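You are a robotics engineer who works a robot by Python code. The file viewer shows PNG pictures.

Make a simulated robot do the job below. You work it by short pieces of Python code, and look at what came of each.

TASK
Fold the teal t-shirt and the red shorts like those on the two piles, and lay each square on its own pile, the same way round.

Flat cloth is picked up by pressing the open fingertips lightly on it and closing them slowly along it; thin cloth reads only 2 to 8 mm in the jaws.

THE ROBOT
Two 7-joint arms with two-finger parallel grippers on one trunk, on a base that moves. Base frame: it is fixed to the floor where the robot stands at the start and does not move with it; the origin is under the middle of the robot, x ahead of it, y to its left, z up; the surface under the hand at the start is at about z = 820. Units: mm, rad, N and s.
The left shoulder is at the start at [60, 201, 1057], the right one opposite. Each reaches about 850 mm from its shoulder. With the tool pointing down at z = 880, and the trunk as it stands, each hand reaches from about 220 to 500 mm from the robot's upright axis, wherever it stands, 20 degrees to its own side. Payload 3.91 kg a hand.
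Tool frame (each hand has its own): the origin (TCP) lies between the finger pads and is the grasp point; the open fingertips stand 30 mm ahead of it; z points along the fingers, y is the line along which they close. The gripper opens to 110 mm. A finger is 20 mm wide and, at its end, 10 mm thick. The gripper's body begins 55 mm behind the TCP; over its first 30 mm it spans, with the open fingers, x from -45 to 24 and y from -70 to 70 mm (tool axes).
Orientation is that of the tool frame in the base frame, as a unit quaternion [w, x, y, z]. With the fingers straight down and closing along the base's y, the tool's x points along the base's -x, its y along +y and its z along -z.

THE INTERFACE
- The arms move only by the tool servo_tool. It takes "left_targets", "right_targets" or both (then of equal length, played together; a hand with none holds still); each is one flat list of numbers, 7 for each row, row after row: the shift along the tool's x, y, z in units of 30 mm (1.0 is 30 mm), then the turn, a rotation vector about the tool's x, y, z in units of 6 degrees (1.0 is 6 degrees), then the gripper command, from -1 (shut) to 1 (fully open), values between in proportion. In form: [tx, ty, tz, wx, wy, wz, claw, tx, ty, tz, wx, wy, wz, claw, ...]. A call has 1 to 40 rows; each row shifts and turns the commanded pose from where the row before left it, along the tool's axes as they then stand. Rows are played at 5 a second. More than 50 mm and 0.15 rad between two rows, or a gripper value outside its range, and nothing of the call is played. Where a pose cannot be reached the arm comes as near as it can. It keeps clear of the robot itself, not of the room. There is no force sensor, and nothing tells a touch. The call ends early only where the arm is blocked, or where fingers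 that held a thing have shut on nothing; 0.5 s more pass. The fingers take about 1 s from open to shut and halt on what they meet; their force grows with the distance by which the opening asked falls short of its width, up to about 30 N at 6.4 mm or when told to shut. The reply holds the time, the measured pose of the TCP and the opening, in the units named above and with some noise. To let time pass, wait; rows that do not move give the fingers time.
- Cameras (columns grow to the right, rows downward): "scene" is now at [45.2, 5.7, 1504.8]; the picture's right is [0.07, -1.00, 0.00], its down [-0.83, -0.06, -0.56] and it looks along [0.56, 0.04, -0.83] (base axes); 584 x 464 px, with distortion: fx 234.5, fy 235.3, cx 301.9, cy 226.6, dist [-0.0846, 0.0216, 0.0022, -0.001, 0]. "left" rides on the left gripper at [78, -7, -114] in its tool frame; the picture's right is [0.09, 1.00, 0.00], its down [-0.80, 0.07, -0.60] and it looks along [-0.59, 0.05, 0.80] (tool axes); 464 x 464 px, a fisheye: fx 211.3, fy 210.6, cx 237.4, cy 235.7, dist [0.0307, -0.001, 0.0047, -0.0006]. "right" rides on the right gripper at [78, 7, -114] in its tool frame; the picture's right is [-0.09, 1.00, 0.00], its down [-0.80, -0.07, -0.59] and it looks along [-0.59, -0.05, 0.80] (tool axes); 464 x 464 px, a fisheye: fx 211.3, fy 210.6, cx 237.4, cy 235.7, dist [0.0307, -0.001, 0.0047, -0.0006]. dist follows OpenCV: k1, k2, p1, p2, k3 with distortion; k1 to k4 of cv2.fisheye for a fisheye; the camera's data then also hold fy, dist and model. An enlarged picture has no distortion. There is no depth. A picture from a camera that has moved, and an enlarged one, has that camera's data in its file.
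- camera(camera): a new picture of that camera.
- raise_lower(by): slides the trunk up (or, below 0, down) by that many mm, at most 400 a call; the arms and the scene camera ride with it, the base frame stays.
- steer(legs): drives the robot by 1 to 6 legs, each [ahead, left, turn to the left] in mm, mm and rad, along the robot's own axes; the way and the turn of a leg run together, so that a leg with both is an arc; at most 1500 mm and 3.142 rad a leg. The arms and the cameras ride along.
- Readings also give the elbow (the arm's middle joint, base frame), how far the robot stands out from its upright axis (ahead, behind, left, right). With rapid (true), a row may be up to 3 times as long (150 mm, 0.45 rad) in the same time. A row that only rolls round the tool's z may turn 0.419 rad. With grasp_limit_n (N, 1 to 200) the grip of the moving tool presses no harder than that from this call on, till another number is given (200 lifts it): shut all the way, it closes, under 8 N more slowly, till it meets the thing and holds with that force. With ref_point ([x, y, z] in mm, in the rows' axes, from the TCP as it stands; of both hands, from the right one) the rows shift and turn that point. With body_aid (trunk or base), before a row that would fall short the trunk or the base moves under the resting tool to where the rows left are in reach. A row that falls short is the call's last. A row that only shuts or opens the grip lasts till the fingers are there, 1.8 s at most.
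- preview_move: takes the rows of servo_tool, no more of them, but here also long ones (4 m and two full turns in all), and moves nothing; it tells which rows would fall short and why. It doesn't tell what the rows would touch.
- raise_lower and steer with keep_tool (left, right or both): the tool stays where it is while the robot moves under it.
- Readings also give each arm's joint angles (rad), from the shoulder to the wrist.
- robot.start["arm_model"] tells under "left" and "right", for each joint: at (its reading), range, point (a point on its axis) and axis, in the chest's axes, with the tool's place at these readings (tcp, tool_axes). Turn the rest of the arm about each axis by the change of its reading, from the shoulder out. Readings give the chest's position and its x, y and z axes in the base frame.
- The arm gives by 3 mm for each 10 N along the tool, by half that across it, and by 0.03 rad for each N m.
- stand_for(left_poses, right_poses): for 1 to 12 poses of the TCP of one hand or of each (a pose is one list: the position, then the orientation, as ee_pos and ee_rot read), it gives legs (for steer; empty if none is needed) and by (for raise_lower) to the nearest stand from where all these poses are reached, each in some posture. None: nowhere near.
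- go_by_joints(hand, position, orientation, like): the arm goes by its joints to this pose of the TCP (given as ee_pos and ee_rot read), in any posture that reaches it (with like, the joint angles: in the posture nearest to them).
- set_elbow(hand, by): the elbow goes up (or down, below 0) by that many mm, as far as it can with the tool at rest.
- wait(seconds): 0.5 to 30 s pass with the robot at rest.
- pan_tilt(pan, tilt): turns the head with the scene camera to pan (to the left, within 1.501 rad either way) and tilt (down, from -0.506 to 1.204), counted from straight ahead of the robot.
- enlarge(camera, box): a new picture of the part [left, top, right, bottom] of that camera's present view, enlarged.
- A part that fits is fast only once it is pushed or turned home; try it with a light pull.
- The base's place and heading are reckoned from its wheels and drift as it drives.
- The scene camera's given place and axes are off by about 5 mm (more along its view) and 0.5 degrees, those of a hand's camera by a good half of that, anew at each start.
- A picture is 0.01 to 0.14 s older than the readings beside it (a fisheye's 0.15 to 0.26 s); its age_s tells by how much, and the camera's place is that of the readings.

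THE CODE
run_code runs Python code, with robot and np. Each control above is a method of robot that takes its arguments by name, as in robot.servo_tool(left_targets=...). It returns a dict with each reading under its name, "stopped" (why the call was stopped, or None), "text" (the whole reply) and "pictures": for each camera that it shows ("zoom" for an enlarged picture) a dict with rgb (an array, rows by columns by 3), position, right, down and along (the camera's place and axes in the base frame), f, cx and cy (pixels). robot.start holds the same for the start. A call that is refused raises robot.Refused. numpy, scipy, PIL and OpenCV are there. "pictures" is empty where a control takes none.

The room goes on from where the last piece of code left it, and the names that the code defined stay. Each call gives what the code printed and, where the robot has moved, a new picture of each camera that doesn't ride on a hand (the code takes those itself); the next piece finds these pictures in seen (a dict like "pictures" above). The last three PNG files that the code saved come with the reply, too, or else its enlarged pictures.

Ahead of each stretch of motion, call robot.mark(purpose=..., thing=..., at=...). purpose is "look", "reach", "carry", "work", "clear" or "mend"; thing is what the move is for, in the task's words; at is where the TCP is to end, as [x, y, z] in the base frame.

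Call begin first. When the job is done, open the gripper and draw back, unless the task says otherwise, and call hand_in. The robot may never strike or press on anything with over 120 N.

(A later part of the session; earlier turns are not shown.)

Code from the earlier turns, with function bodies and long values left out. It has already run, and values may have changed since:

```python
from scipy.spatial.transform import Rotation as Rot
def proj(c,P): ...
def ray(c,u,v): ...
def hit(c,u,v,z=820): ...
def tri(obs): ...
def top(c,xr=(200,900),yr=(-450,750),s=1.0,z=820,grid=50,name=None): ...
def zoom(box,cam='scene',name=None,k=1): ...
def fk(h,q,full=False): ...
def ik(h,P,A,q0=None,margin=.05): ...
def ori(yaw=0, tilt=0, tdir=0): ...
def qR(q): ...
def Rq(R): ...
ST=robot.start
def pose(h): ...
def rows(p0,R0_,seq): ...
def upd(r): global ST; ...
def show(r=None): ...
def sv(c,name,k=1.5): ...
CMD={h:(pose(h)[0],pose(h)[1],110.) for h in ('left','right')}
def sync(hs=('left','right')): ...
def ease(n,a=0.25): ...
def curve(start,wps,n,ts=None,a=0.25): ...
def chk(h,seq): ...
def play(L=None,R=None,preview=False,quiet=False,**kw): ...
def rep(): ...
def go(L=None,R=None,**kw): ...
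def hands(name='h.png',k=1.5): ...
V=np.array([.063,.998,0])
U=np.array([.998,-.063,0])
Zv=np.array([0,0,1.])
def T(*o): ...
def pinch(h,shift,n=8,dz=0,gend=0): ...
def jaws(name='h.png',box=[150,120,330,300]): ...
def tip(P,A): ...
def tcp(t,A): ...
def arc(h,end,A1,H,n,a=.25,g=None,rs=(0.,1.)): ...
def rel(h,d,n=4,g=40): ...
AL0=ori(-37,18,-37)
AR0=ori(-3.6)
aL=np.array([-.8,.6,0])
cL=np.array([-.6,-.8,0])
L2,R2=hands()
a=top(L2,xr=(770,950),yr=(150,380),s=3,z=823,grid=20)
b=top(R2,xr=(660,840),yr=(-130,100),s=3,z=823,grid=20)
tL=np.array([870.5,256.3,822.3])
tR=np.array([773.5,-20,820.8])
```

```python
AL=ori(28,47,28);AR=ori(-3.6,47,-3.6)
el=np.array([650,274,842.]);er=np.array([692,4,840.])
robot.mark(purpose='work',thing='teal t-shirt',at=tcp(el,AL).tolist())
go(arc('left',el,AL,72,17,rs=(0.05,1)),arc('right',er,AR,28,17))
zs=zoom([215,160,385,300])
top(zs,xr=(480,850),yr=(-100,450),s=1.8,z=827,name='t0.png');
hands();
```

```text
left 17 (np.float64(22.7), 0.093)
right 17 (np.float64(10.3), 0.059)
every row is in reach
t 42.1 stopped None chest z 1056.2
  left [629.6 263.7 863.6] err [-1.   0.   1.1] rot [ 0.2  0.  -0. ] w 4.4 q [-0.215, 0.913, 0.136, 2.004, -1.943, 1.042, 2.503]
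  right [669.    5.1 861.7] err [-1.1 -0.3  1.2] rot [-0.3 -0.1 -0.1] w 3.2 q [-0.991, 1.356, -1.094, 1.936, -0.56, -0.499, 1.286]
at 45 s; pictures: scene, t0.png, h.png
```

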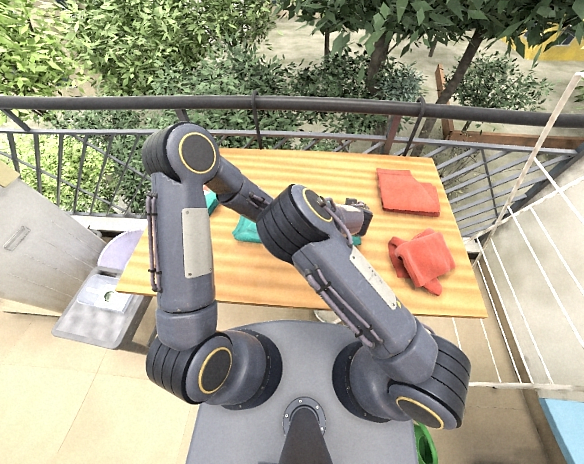

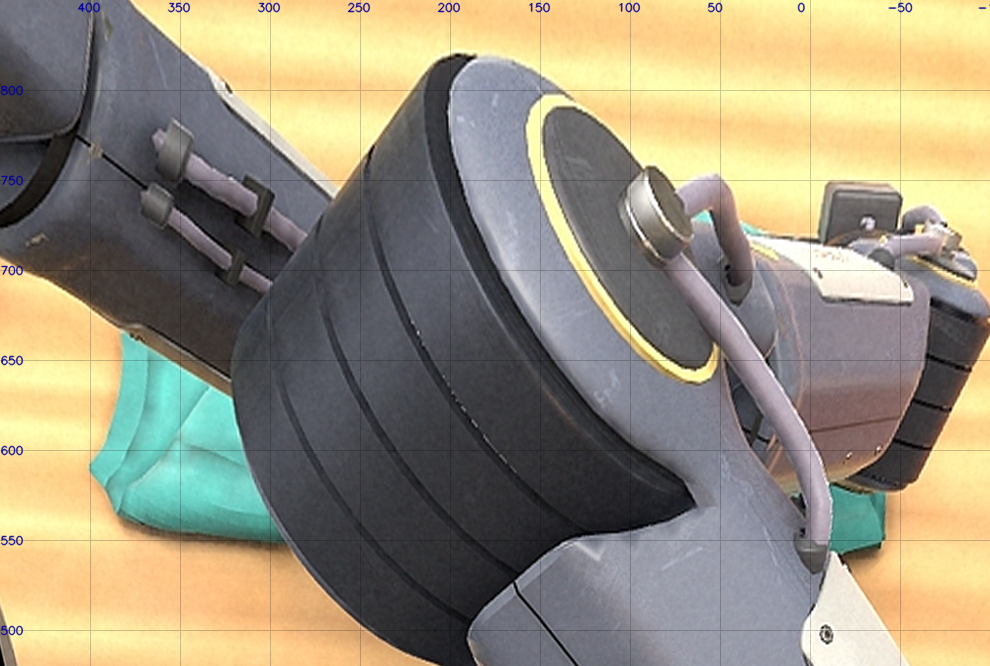

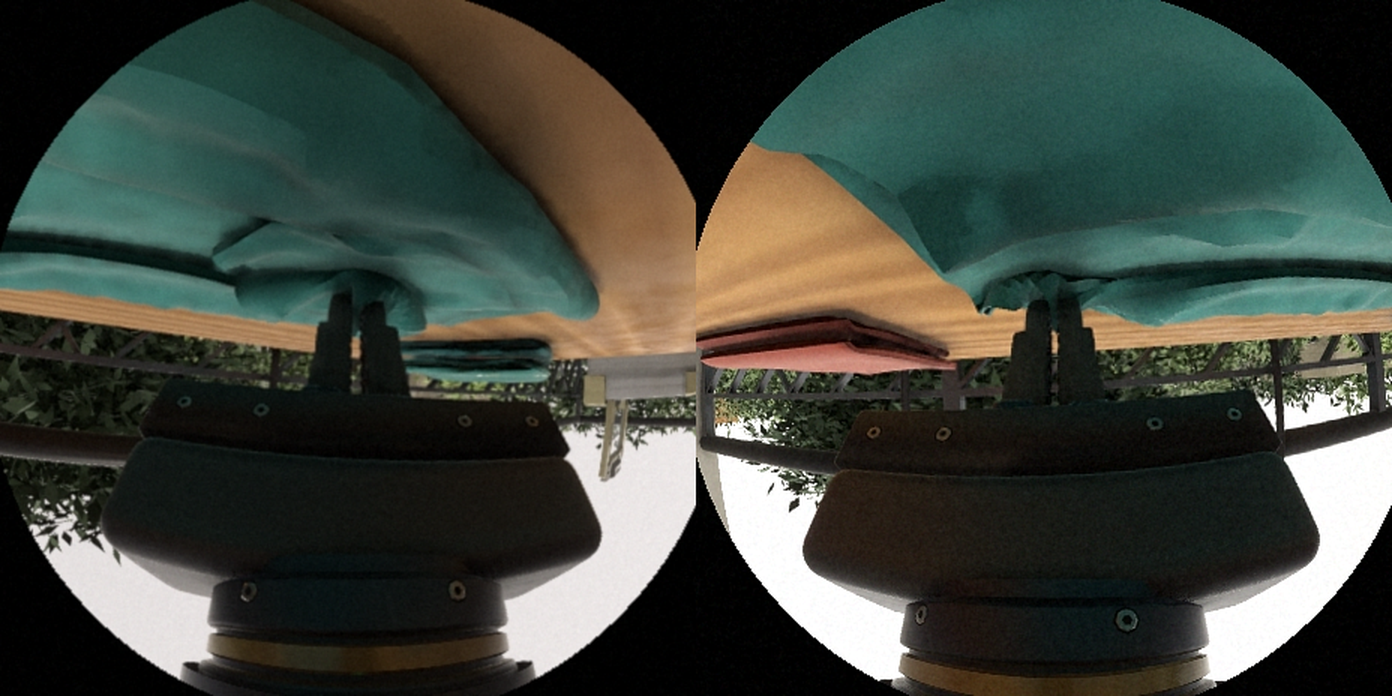

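```python
show()
E4=zoom([365,160,450,225],name='za.png',k=1.5)
a=zoom([0,195,180,265],cam='right');sv(a,'zb.png',2)
a2=zoom([110,200,180,250],cam='right');b=zoom([265,210,380,270],cam='left');sv(np.hstack([a2['rgb'][::-1,::-1],b['rgb'][::-1,::-1]]),'zc.png',1.5)
```

```text
t 42.1 stopped None base [109.9, 154.2, -0.071] chest [114.1, 152.9, 1056.2]
left [629.6, 263.7, 863.6] [0.387, -0.221, 0.89, 0.098] w 4.4 q [-0.215, 0.913, 0.136, 2.004, -1.943, 1.042, 2.503] el [447.0, 349.0, 1270.0]
right [669.0, 5.1, 861.7] [0.399, 0.029, 0.916, -0.015] w 3.2 q [-0.991, 1.356, -1.094, 1.936, -0.56, -0.499, 1.286] el [354.0, 170.0, 1219.0]
at 50 s; pictures: za.png, zb.png, zc.png
```

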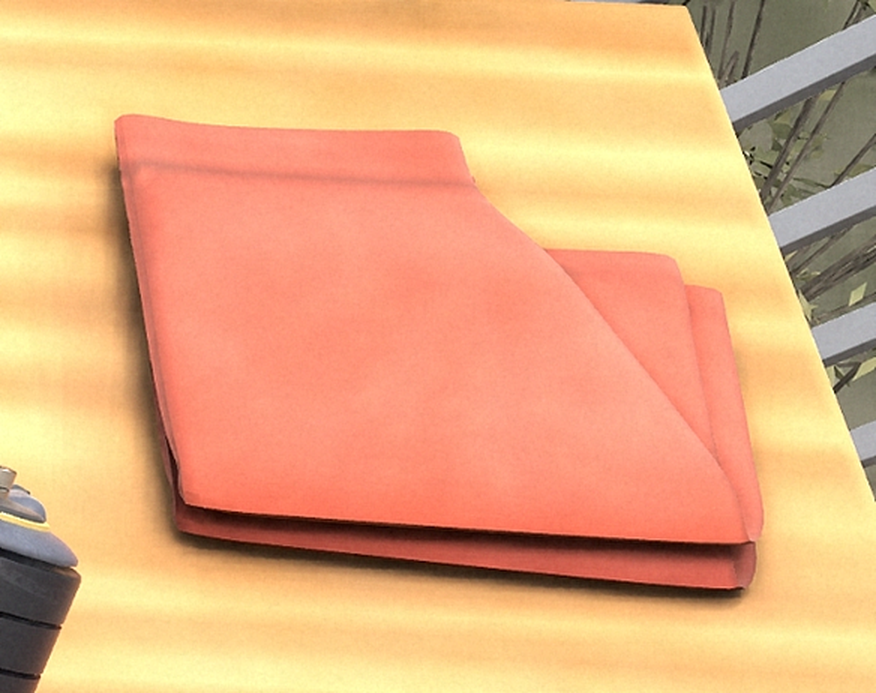

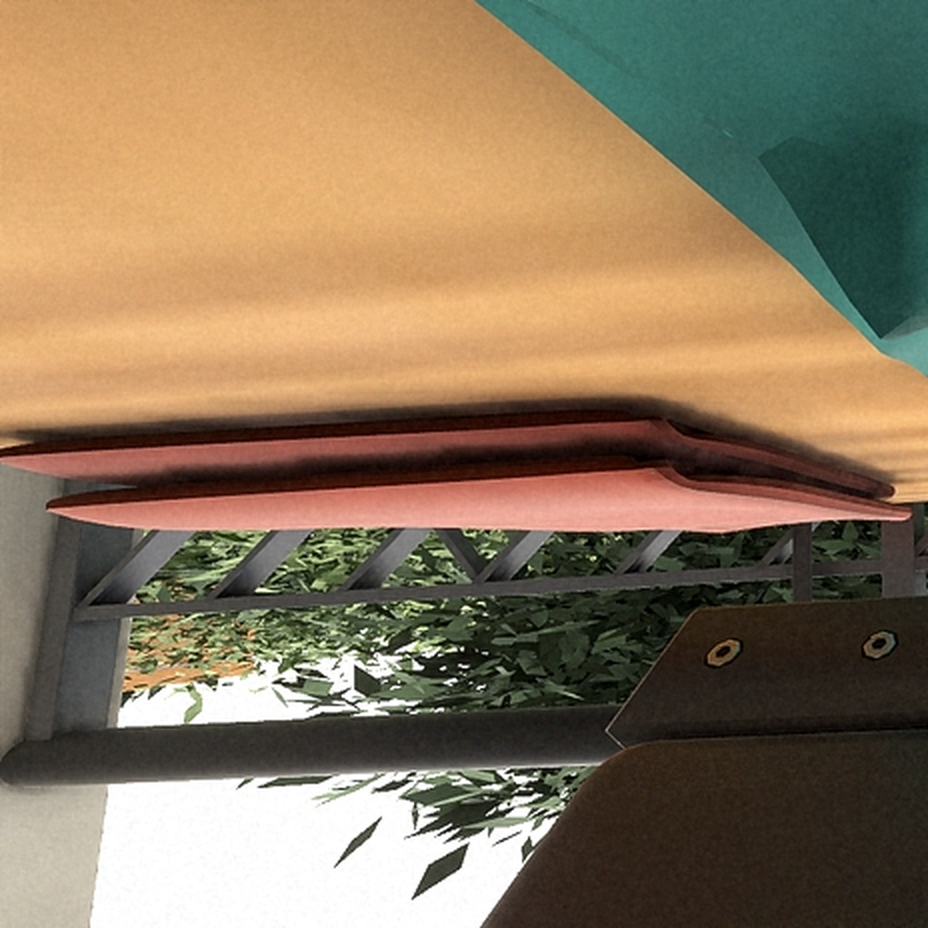

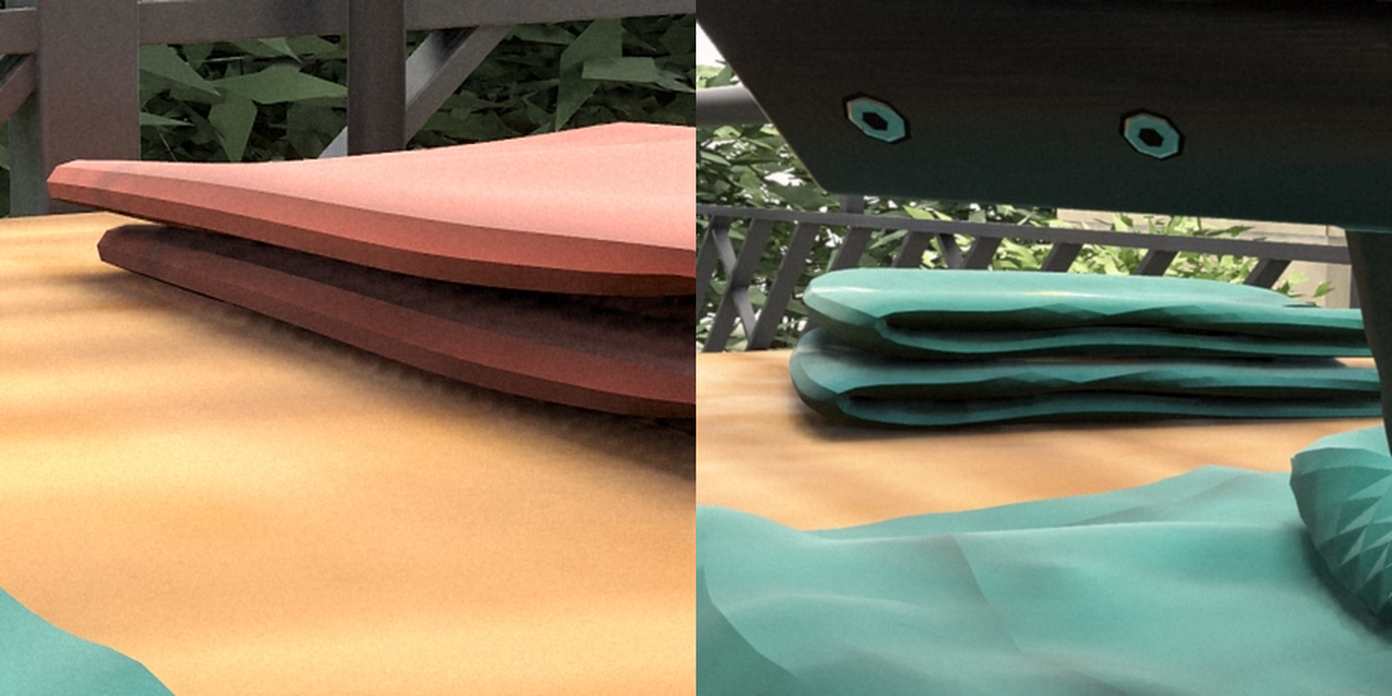

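```python
robot.mark(purpose='clear',thing='teal t-shirt',at=[690,290,885])
aL=np.array([.883,.469,0])
L_=rel('left',AL[:,1]*5+Zv*2);R_=rel('right',-V*10+Zv*2)
Al=ori(22,8,22);Ar=ori(2,8,0)
L_+=curve(L_[-1],[(tcp([685,290,858],Al),Al,40)],8)
R_+=curve(R_[-1],[(tcp([716,2,856],Ar),Ar,32)],8)
go(L_,R_);show()
zs=zoom([215,160,385,300])
top(zs,xr=(480,850),yr=(-100,450),s=1.8,z=827,name='t0.png');
hands();
```

```text
left 12 (np.float64(9.3), 0.104)
right 12 (np.float64(7.4), 0.104)
every row is in reach
t 53.9 stopped None chest z 1056.7
  left [681.  288.9 888.6] err [-0.1  0.5  0.9] rot [-0.2  0.1 -0.2] w 40.3 q [0.178, 0.855, 0.435, 1.511, -0.948, 0.981, 1.15]
  right [711.    1.9 886.3] err [-0.8 -0.1  0.6] rot [-0.1 -0.  -0.1] w 31.5 q [-0.026, 0.986, 0.279, 1.262, -0.744, 0.967, 0.499]
t 53.9 stopped None base [109.9, 154.2, -0.071] chest [114.7, 152.6, 1056.7]
left [681.0, 288.9, 888.6] [0.067, -0.189, 0.98, 0.012] w 40.3 q [0.178, 0.855, 0.435, 1.511, -0.948, 0.981, 1.15] el [444.0, 451.0, 1250.0]
right [711.0, 1.9, 886.3] [0.07, -0.017, 0.997, -0.002] w 31.5 q [-0.026, 0.986, 0.279, 1.262, -0.744, 0.967, 0.499] el [435.0, -128.0, 1235.0]
at 54 s; pictures: scene, t0.png, h.png
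```

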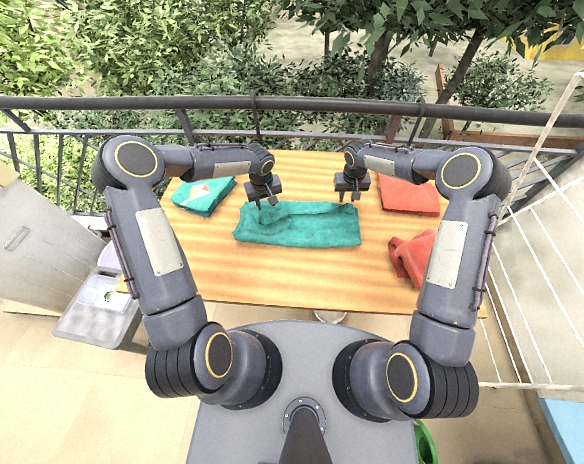

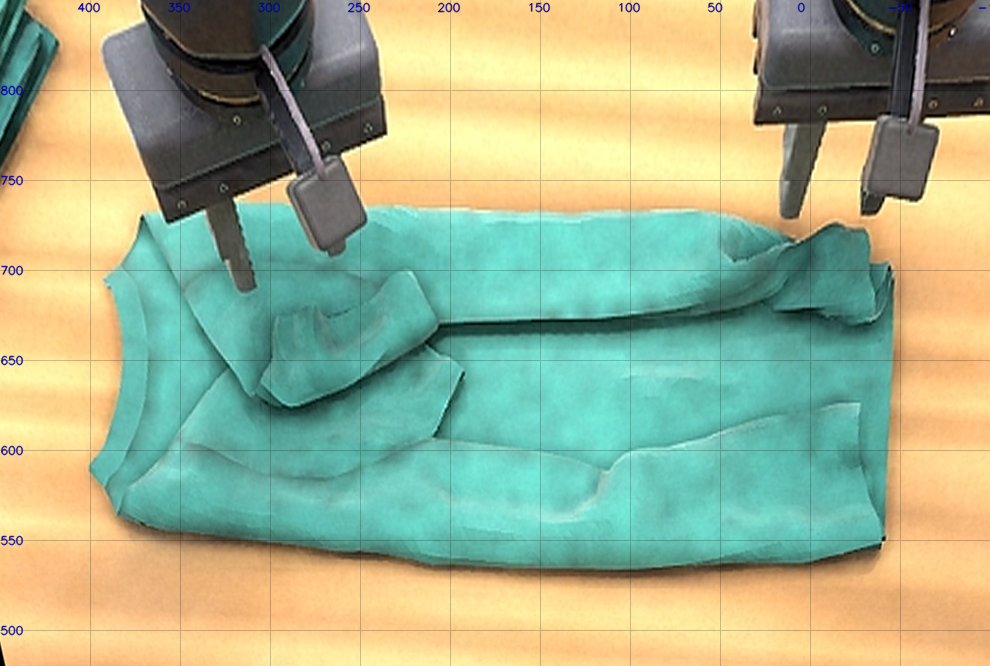

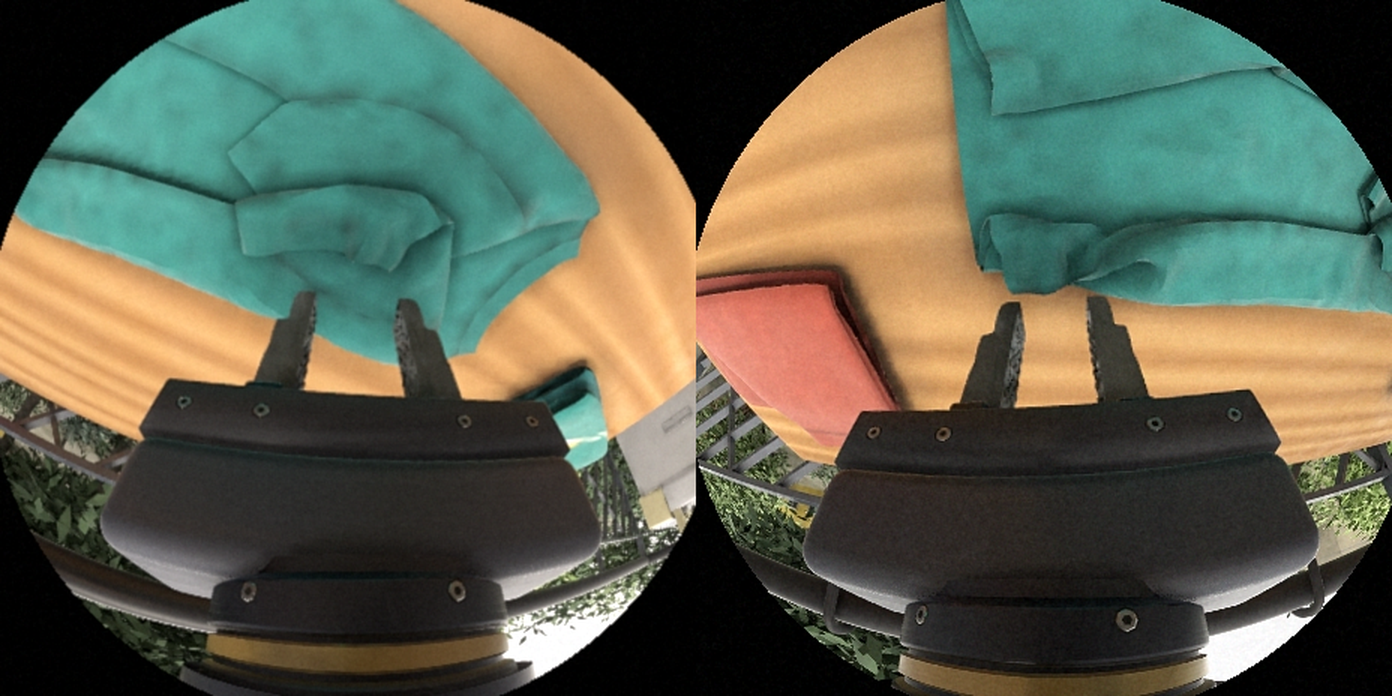

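```python
a=zoom([145,105,315,215],cam='left');b=zoom([175,115,345,225],cam='right')
sv(np.hstack([a['rgb'],b['rgb']]),'za.png',1.6)
s1=zoom([245,195,300,235]);s2=zoom([315,190,370,230]);sv(np.vstack([s1['rgb'],s2['rgb']]),'zc.png',1.2)
```

```text
at 54 s; pictures: za.png, zc.png
```

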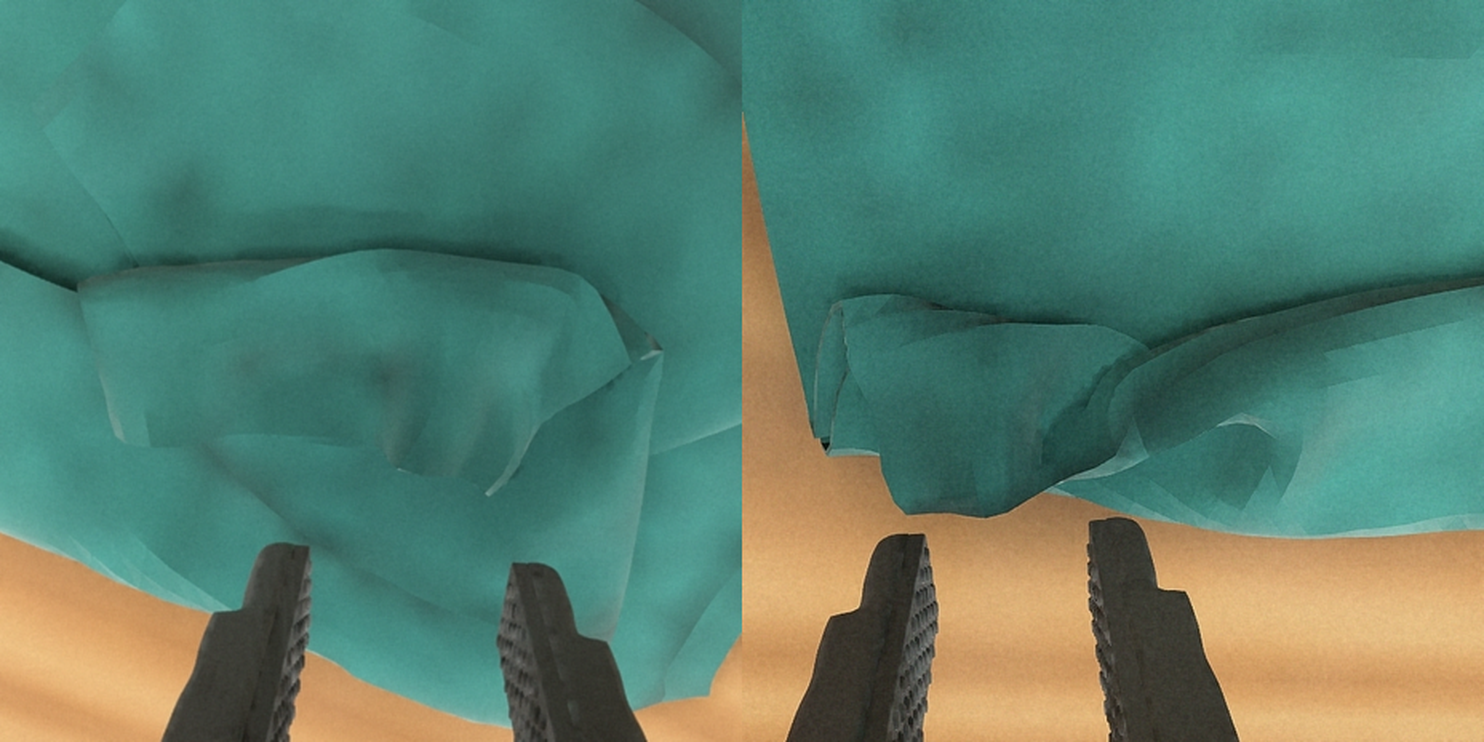

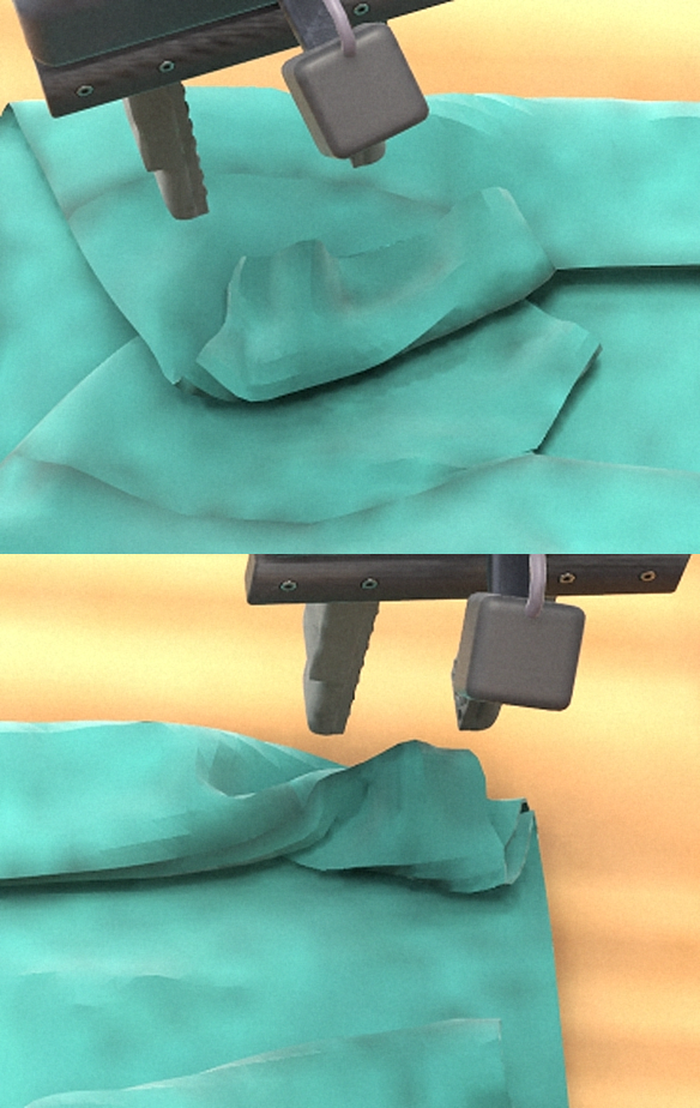

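```python
print(T((a,490,495,1.6),(s1,245,256,1.2)),T((a,122,442,1.6),(s1,500,187,1.2)),T((a,80,282,1.6),(s1,555,268,1.2)))
print(T((b,163,515,1.6),(s2,483,204,1.2)),T((b,248,517,1.6),(s2,412,186,1.2)),T((b,85,452,1.6),(s2,527,244,1.2)))
for c,pts,k in ((s1,[(245,256),(500,187),(380,245)],1.2),(s2,[(483,204),(412,186)],1.2)):
    for u,v in pts: print([hit(c,u/k,v/k,zz).round() for zz in (832,840,850)])
```

```text
(array([656.2, 292.6, 853.7]), array([3.2, 3.2])) (array([697.3, 223.8, 828.5]), array([1.2, 1.2])) (array([669.9, 207.7, 825.1]), array([2., 2.]))
(array([708.4, -24.4, 844.9]), array([5.8, 5.8])) (array([694. ,  -1.6, 869.5]), array([3.2, 3.2])) (array([710.3, -44. , 819.1]), array([3.4, 3.4]))
[array([670., 294., 832.]), array([664., 292., 840.]), array([657., 290., 850.])]
[array([696., 223., 832.]), array([689., 222., 840.]), array([681., 221., 850.])]
[array([675., 256., 832.]), array([668., 255., 840.]), array([661., 253., 850.])]
[array([715., -33., 832.]), array([709., -30., 840.]), array([700., -28., 850.])]
[array([722., -12., 832.]), array([715., -10., 840.]), array([707.,  -8., 850.])]
at 54 s; pictures: none, as the robot has not moved
```

```python
robot.mark(purpose='work',thing='teal t-shirt',at=[578,230,862])
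Al=ori(20);Ar=ori(2)
Ls=curve(CMD['left'],[(tcp([708,281,850],Al),Al,34),(tcp([712,277,831],Al),Al,34)],5)
Rs=curve(CMD['right'],[(tcp([734,-2,850],Ar),Ar,32),(tcp([738,-4,832.5],Ar),Ar,32)],5)
Ls+=curve(Ls[-1],[(tcp([660,258,831.5],Al),Al,34),(tcp([585,236,832],Al),Al,38),(tcp([560,230,880],Al),Al,44)],16)
Rs+=curve(Rs[-1],[(tcp([690,-4,832],Ar),Ar,32),(tcp([628,-10,829.5],Ar),Ar,38),(tcp([600,-14,880],Ar),Ar,44)],16)
go(Ls,Rs)
zs=zoom([215,160,385,300])
top(zs,xr=(480,850),yr=(-100,450),s=1.8,z=827,name='t0.png');
hands();
```

```text
left 21 (np.float64(16.0), 0.059)
right 21 (np.float64(14.6), 0.061)
every row is in reach
t 58.5 stopped None chest z 1056.9
  left [559.6 229.7 910.9] err [-0.4 -0.3  0.9] rot [ 0.3 -0.2 -0.3] w 43.4 q [0.105, 0.709, 0.518, 1.838, -0.836, 0.984, 1.326]
  right [598.7 -14.2 910.4] err [-1.3 -0.2  0.4] rot [ 0.2 -0.2 -0.1] w 43.4 q [0.019, 0.74, 0.302, 1.642, -0.672, 0.974, 0.55]
at 59 s; pictures: scene, t0.png, h.png
```

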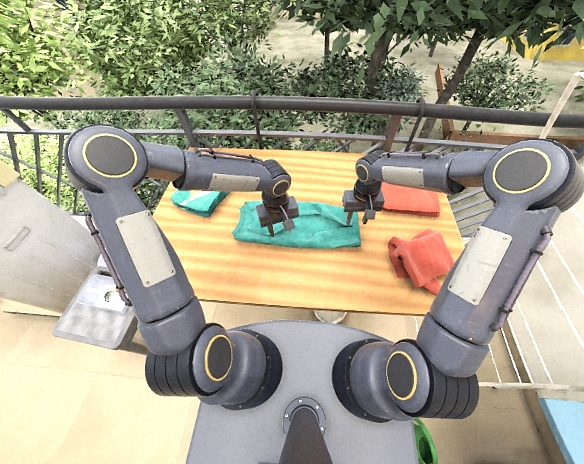

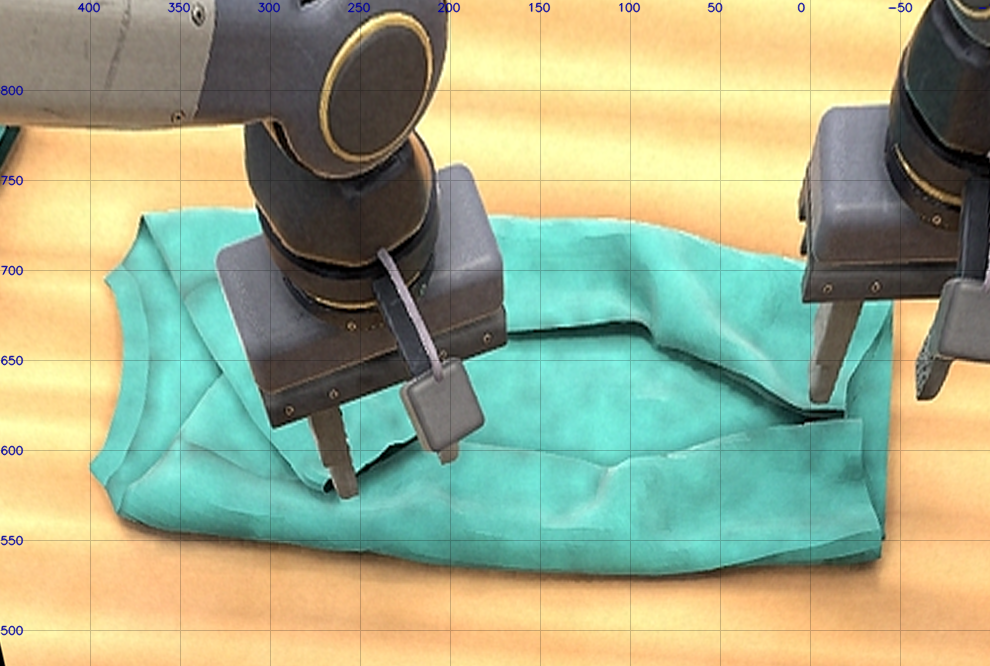

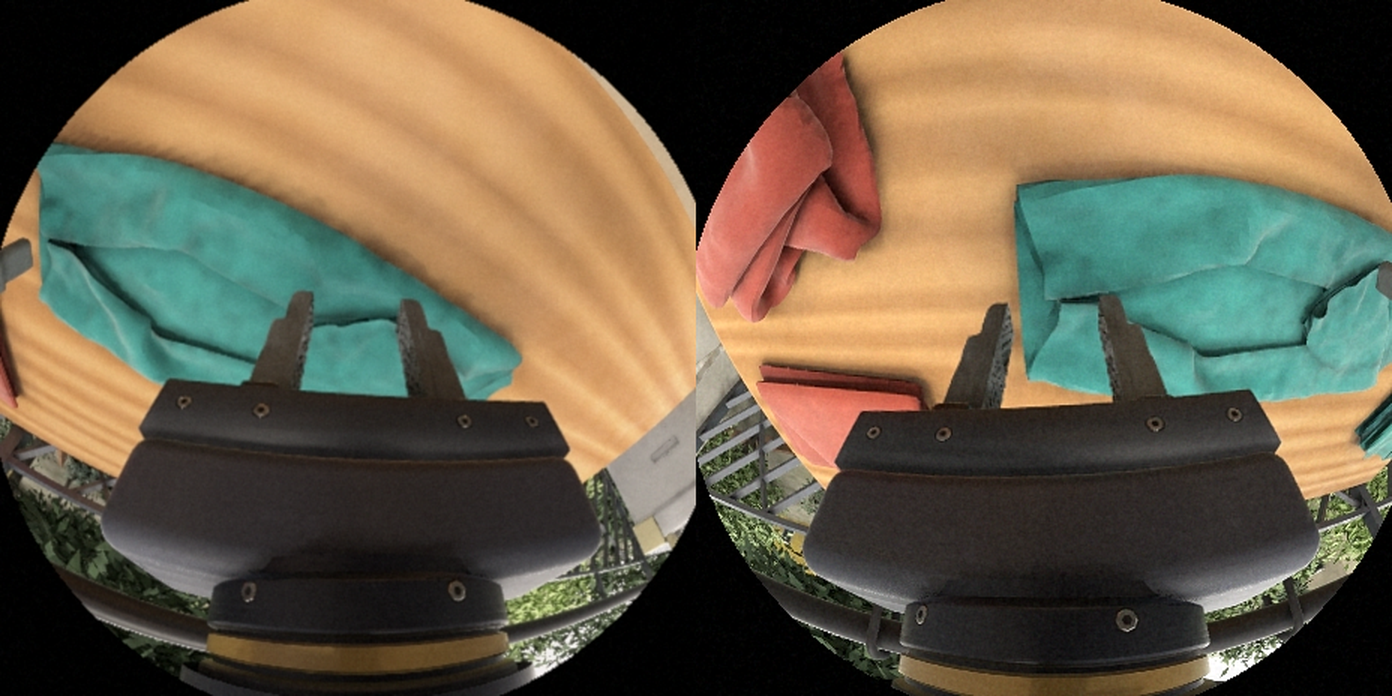

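```python
def ori2(yaw,a=0,s=0,u=U,v=V):
    # fingers lean a deg toward u (about the closing axis), then s deg toward v
    return Rot.from_rotvec(u*np.radians(s)).as_matrix()@Rot.from_rotvec(-v*np.radians(a)).as_matrix()@ori(yaw)
print(ori2(-3.6,14,6)[:,2],ori2(-183.6,6,6)[:,2])
AL0=ori2(-183.6,6,6);AR0=ori2(-3.6,14,6)
tL=np.array([686,-32,823.]);tR=np.array([559,-26,824.])
robot.mark(purpose='reach',thing='teal t-shirt',at=tcp(tL,AL0).tolist())
Ls=curve(CMD['left'],[(tcp([610,170,895],ori(-48)),ori(-48),40),(tcp([660,80,895],ori2(-120,3,2)),ori2(-120,3,2),36),(tcp([684,-15,875],ori2(-175,6,5)),ori2(-175,6,5),34),(tcp(tL+[0,0,25],AL0),AL0,34)],31,ts=[0,.32,.66,.92,1],a=.12)
Rs=curve(CMD['right'],[(tcp([562,-24,875],AR0),AR0,34),(tcp(tR+[0,0,25],AR0),AR0,34)],31,ts=[0,.6,1],a=.12)
go(Ls,Rs);show()
L2,R2=hands()
a=top(L2,xr=(500,760),yr=(-110,100),s=3,z=825,grid=20);b=top(R2,xr=(500,760),yr=(-110,100),s=3,z=825,grid=20)
sv(np.hstack([a,b]),'t1.png',1)
```

```text
[ 0.2478278   0.08597968 -0.96498128] [ 0.11086863  0.09716266 -0.98907409]
left 31 (np.float64(15.2), 0.131)
right 31 (np.float64(4.0), 0.017)
every row is in reach
t 65.8 stopped None chest z 1056.8
  left [682.1 -35.4 878. ] err [-0.6 -0.5  0.3] rot [-0.2  0.  -0.1] w 34.3 q [-0.41, 1.538, 0.81, 0.604, -1.264, 1.487, -2.208]
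  right [550.7 -29.  878.4] err [-0.9 -0.4  0.5] rot [ 0.2 -0.2 -0.2] w 34.3 q [0.023, 0.592, 0.152, 2.046, -0.923, 0.433, 0.894]
t 65.8 stopped None base [109.9, 154.2, -0.071] chest [114.3, 151.4, 1056.8]
left [682.1, -35.4, 878.0] [-0.049, 0.997, -0.035, 0.054] w 34.3 q [-0.41, 1.538, 0.81, 0.604, -1.264, 1.487, -2.208] el [486.0, 206.0, 1113.0]
right [550.7, -29.0, 878.4] [0.125, 0.039, 0.99, 0.05] w 34.3 q [0.023, 0.592, 0.152, 2.046, -0.923, 0.433, 0.894] el [339.0, -165.0, 1319.0]
at 66 s; pictures: scene, h.png, t1.png
```

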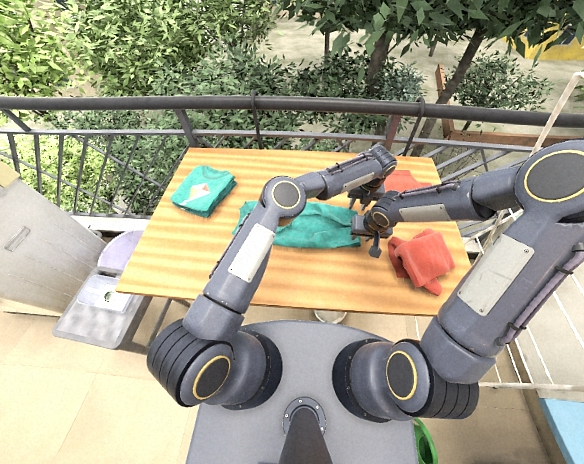

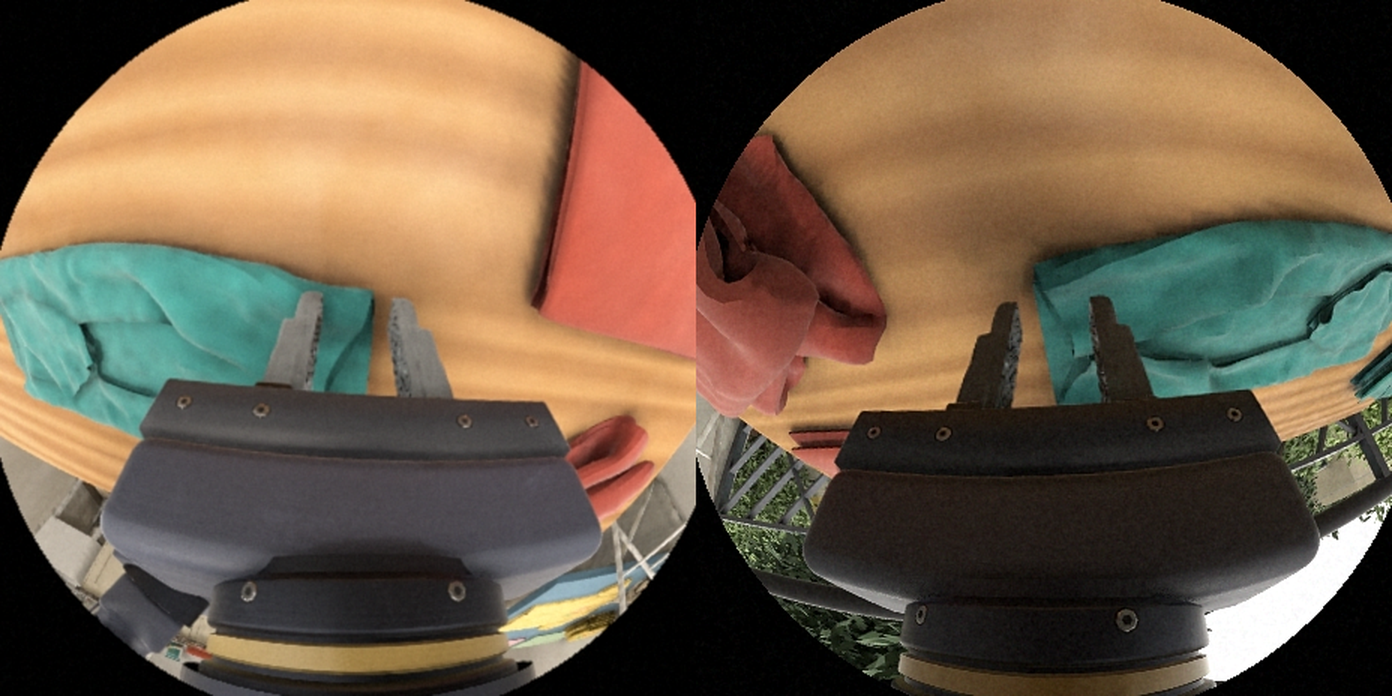

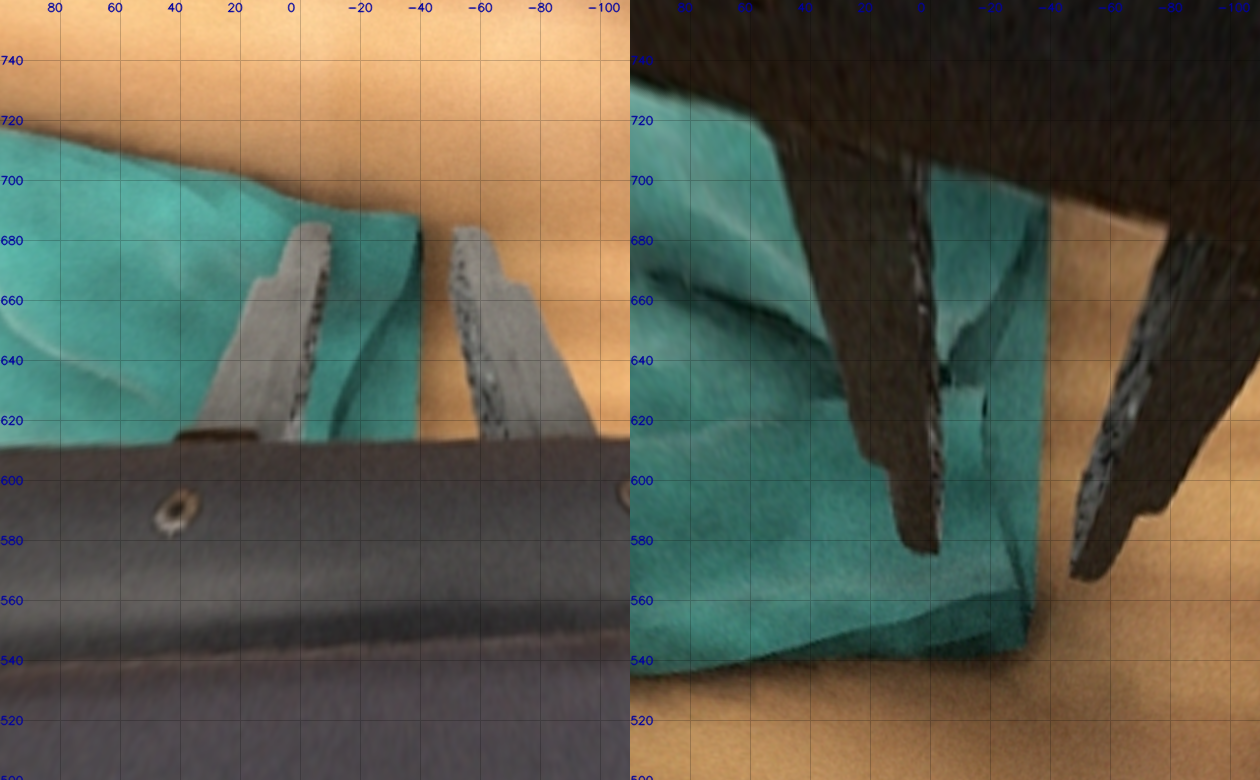

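```python
def lows(A,g):
    out=[]
    for sg in (1,-1):
        pts=np.array([[x,sg*(g/2+y),0] for x in (-10,10) for y in (0,6)])@A.T
        i=np.argmin(pts[:,2]);out.append(pts[i].round(1))
    return out
print(lows(AL0,34),lows(AR0,34))
tL=np.array([677,-27,820+3.6-1.0]);tR=np.array([562,-21,820+4.8-1.0])
robot.mark(purpose='reach',thing='teal t-shirt',at=tcp(tL,AL0).tolist())
go(curve(CMD['left'],[(tcp(tL,AL0),AL0,34)],5,a=.5),curve(CMD['right'],[(tcp(tR,AR0),AR0,34)],5,a=.5))
jaws();
```

```text
[array([-11.4, -22.1,  -3.4]), array([-8.9, 17.6,  0.7])] [array([-8.6, 17.7, -0.6]), array([-11.1, -22. ,  -4.8])]
left 5 (np.float64(8.6), 0.0)
right 5 (np.float64(8.1), 0)
every row is in reach
t 67.3 stopped None chest z 1055.9
  left [673.1 -30.3 853.9] err [-0.6 -0.4  1.6] rot [-0.2 -0.1 -0.1] w 34.3 q [-0.365, 1.546, 0.82, 0.705, -1.3, 1.445, -2.147]
  right [553.6 -24.4 853.4] err [-1.  -0.8  0.7] rot [ 0.2 -0.2 -0.2] w 34.3 q [-0.028, 0.663, 0.077, 2.037, -0.991, 0.363, 0.974]
at 69 s; pictures: scene, h.png
```

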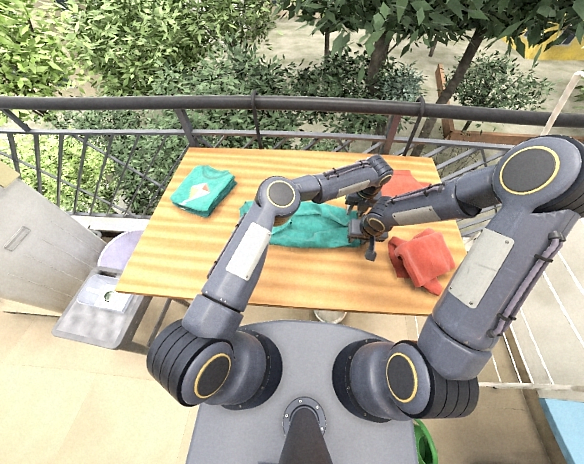

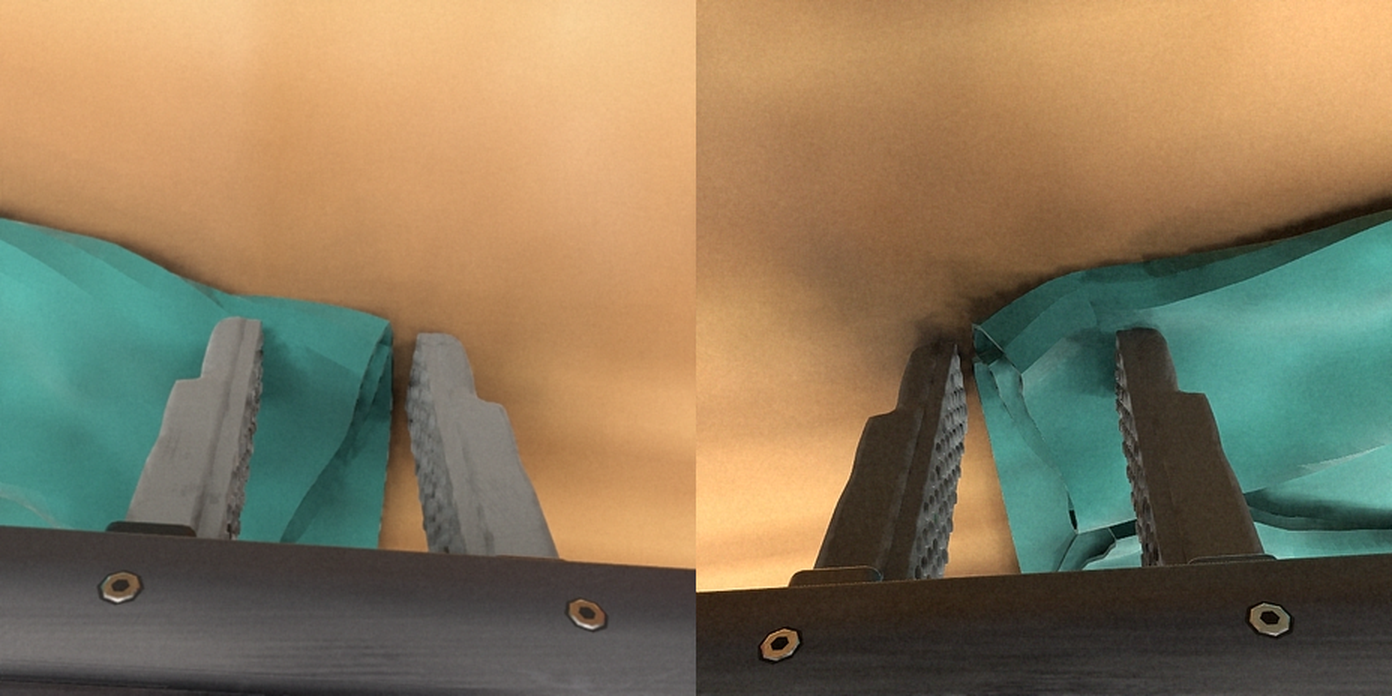

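```python
robot.mark(purpose='work',thing='teal t-shirt',at=(CMD['left'][0]+12*V).tolist())
play(pinch('left',12*V,n=7,dz=0.3),pinch('right',12*V,n=7,dz=-.5))
jaws();
```

```text
t 70.9 stopped None chest z 1055.8
  left [673.8 -18.3 854.5] err [-0.6 -0.4  1.9] rot [ 0.3  0.1 -0.2] w 4.1 q [-0.335, 1.522, 0.813, 0.752, -1.297, 1.442, -2.14]
  right [555.1 -12.1 853.8] err [-0.2 -0.5  1.6] rot [-0.2 -0.2 -0.2] w 4.2 q [-0.075, 0.679, 0.065, 2.028, -0.997, 0.372, 1.014]
at 73 s; pictures: scene, h.png
```

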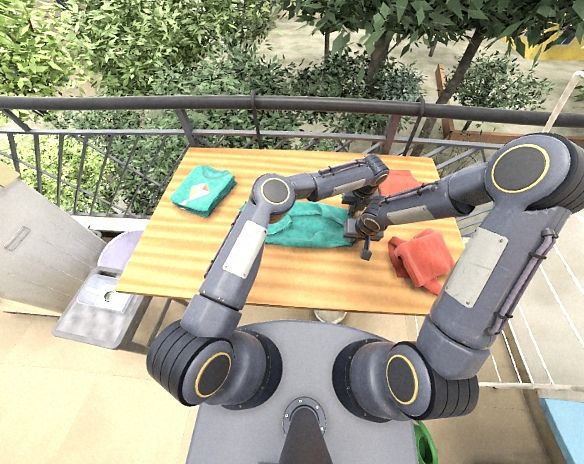

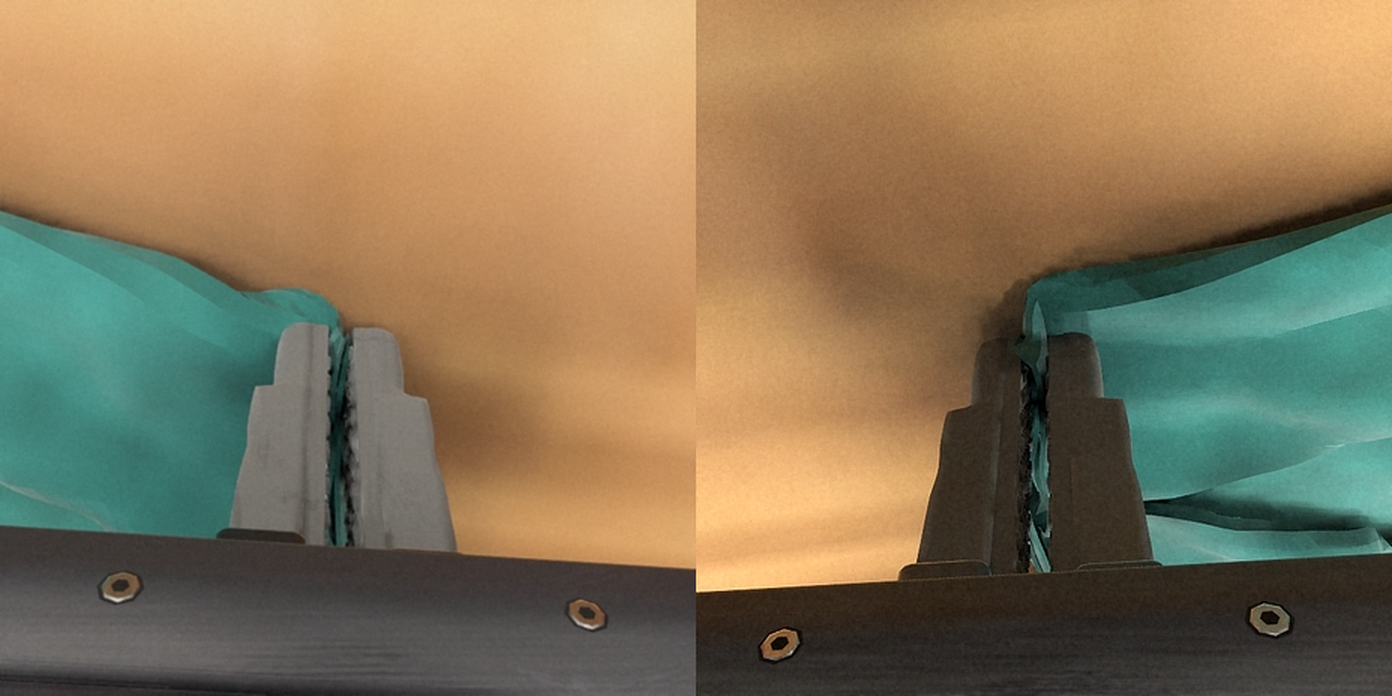

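```python
robot.mark(purpose='work',thing='teal t-shirt',at=[700,365,866])
tl=tip(*CMD['left'][:2]);tr=tip(*CMD['right'][:2]);print(tl,tr)
def up(h,yaw,a,t0):
    w=[(10,38,4),(45,95,-2),(110,135,-10)]
    return curve(CMD[h],[(tcp(t0+V*d+Zv*z,ori2(yaw,a,s)),ori2(yaw,a,s),0) for d,z,s in w],11)
r_=go(up('left',-183.6,6,tl),up('right',-3.6,14,tr))
def ride(legs,**kw):
    b0=np.array(ST['robot x, y, heading']);p0={h:pose(h) for h in CMD}
    upd(robot.steer(legs=legs,**kw))
    for h in CMD:
        p1,R1_=pose(h);CMD[h]=(p1+(CMD[h][0]-p0[h][0]),R1_@p0[h][1].T@CMD[h][1],CMD[h][2])
    print('base',b0,'->',ST['robot x, y, heading'],ST['stopped']);rep()
if r_ and not r_['stopped'] and min(ST['left_gripper_width'],ST['right_gripper_width'])>2:
    ride([[-1,150,0]])
hands();zoom([215,150,385,290],name='za.png',k=1.5);
```

```text
[677.756 -15.024 822.9  ] [562.756  -9.024 823.3  ]
left 11 (np.float64(21.5), 0.036)
right 11 (np.float64(21.5), 0.036)
every row is in reach
t 76.7 stopped None chest z 1055.9
  left [681.2  99.9 987.5] err [-0.7 -0.2  0.2] rot [ 0.2  0.  -0.3] w 4.1 q [0.075, 1.124, 1.047, 1.199, -1.141, 1.384, -2.19]
  right [562.1 105.8 986.6] err [-0.7 -0.5 -0.4] rot [ 0.4 -0.1 -0.1] w 3.7 q [-0.463, 0.66, 0.232, 1.724, -0.824, 1.07, 1.11]
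base [ 1.099e+02  1.542e+02 -7.100e-02] -> [124.2, 302.8, -0.067] None
t 78.5 stopped None chest z 1055.9
  left [691.2 251.5 987.7] err [-0.7 -0.2  0.2] rot [ 0.2  0.  -0.3] w 4.1 q [0.075, 1.124, 1.047, 1.199, -1.141, 1.384, -2.189]
  right [572.1 257.4 986.9] err [-0.7 -0.5 -0.4] rot [ 0.4 -0.1 -0.1] w 3.7 q [-0.468, 0.663, 0.23, 1.721, -0.826, 1.077, 1.11]
at 79 s; pictures: scene, h.png, za.png
```

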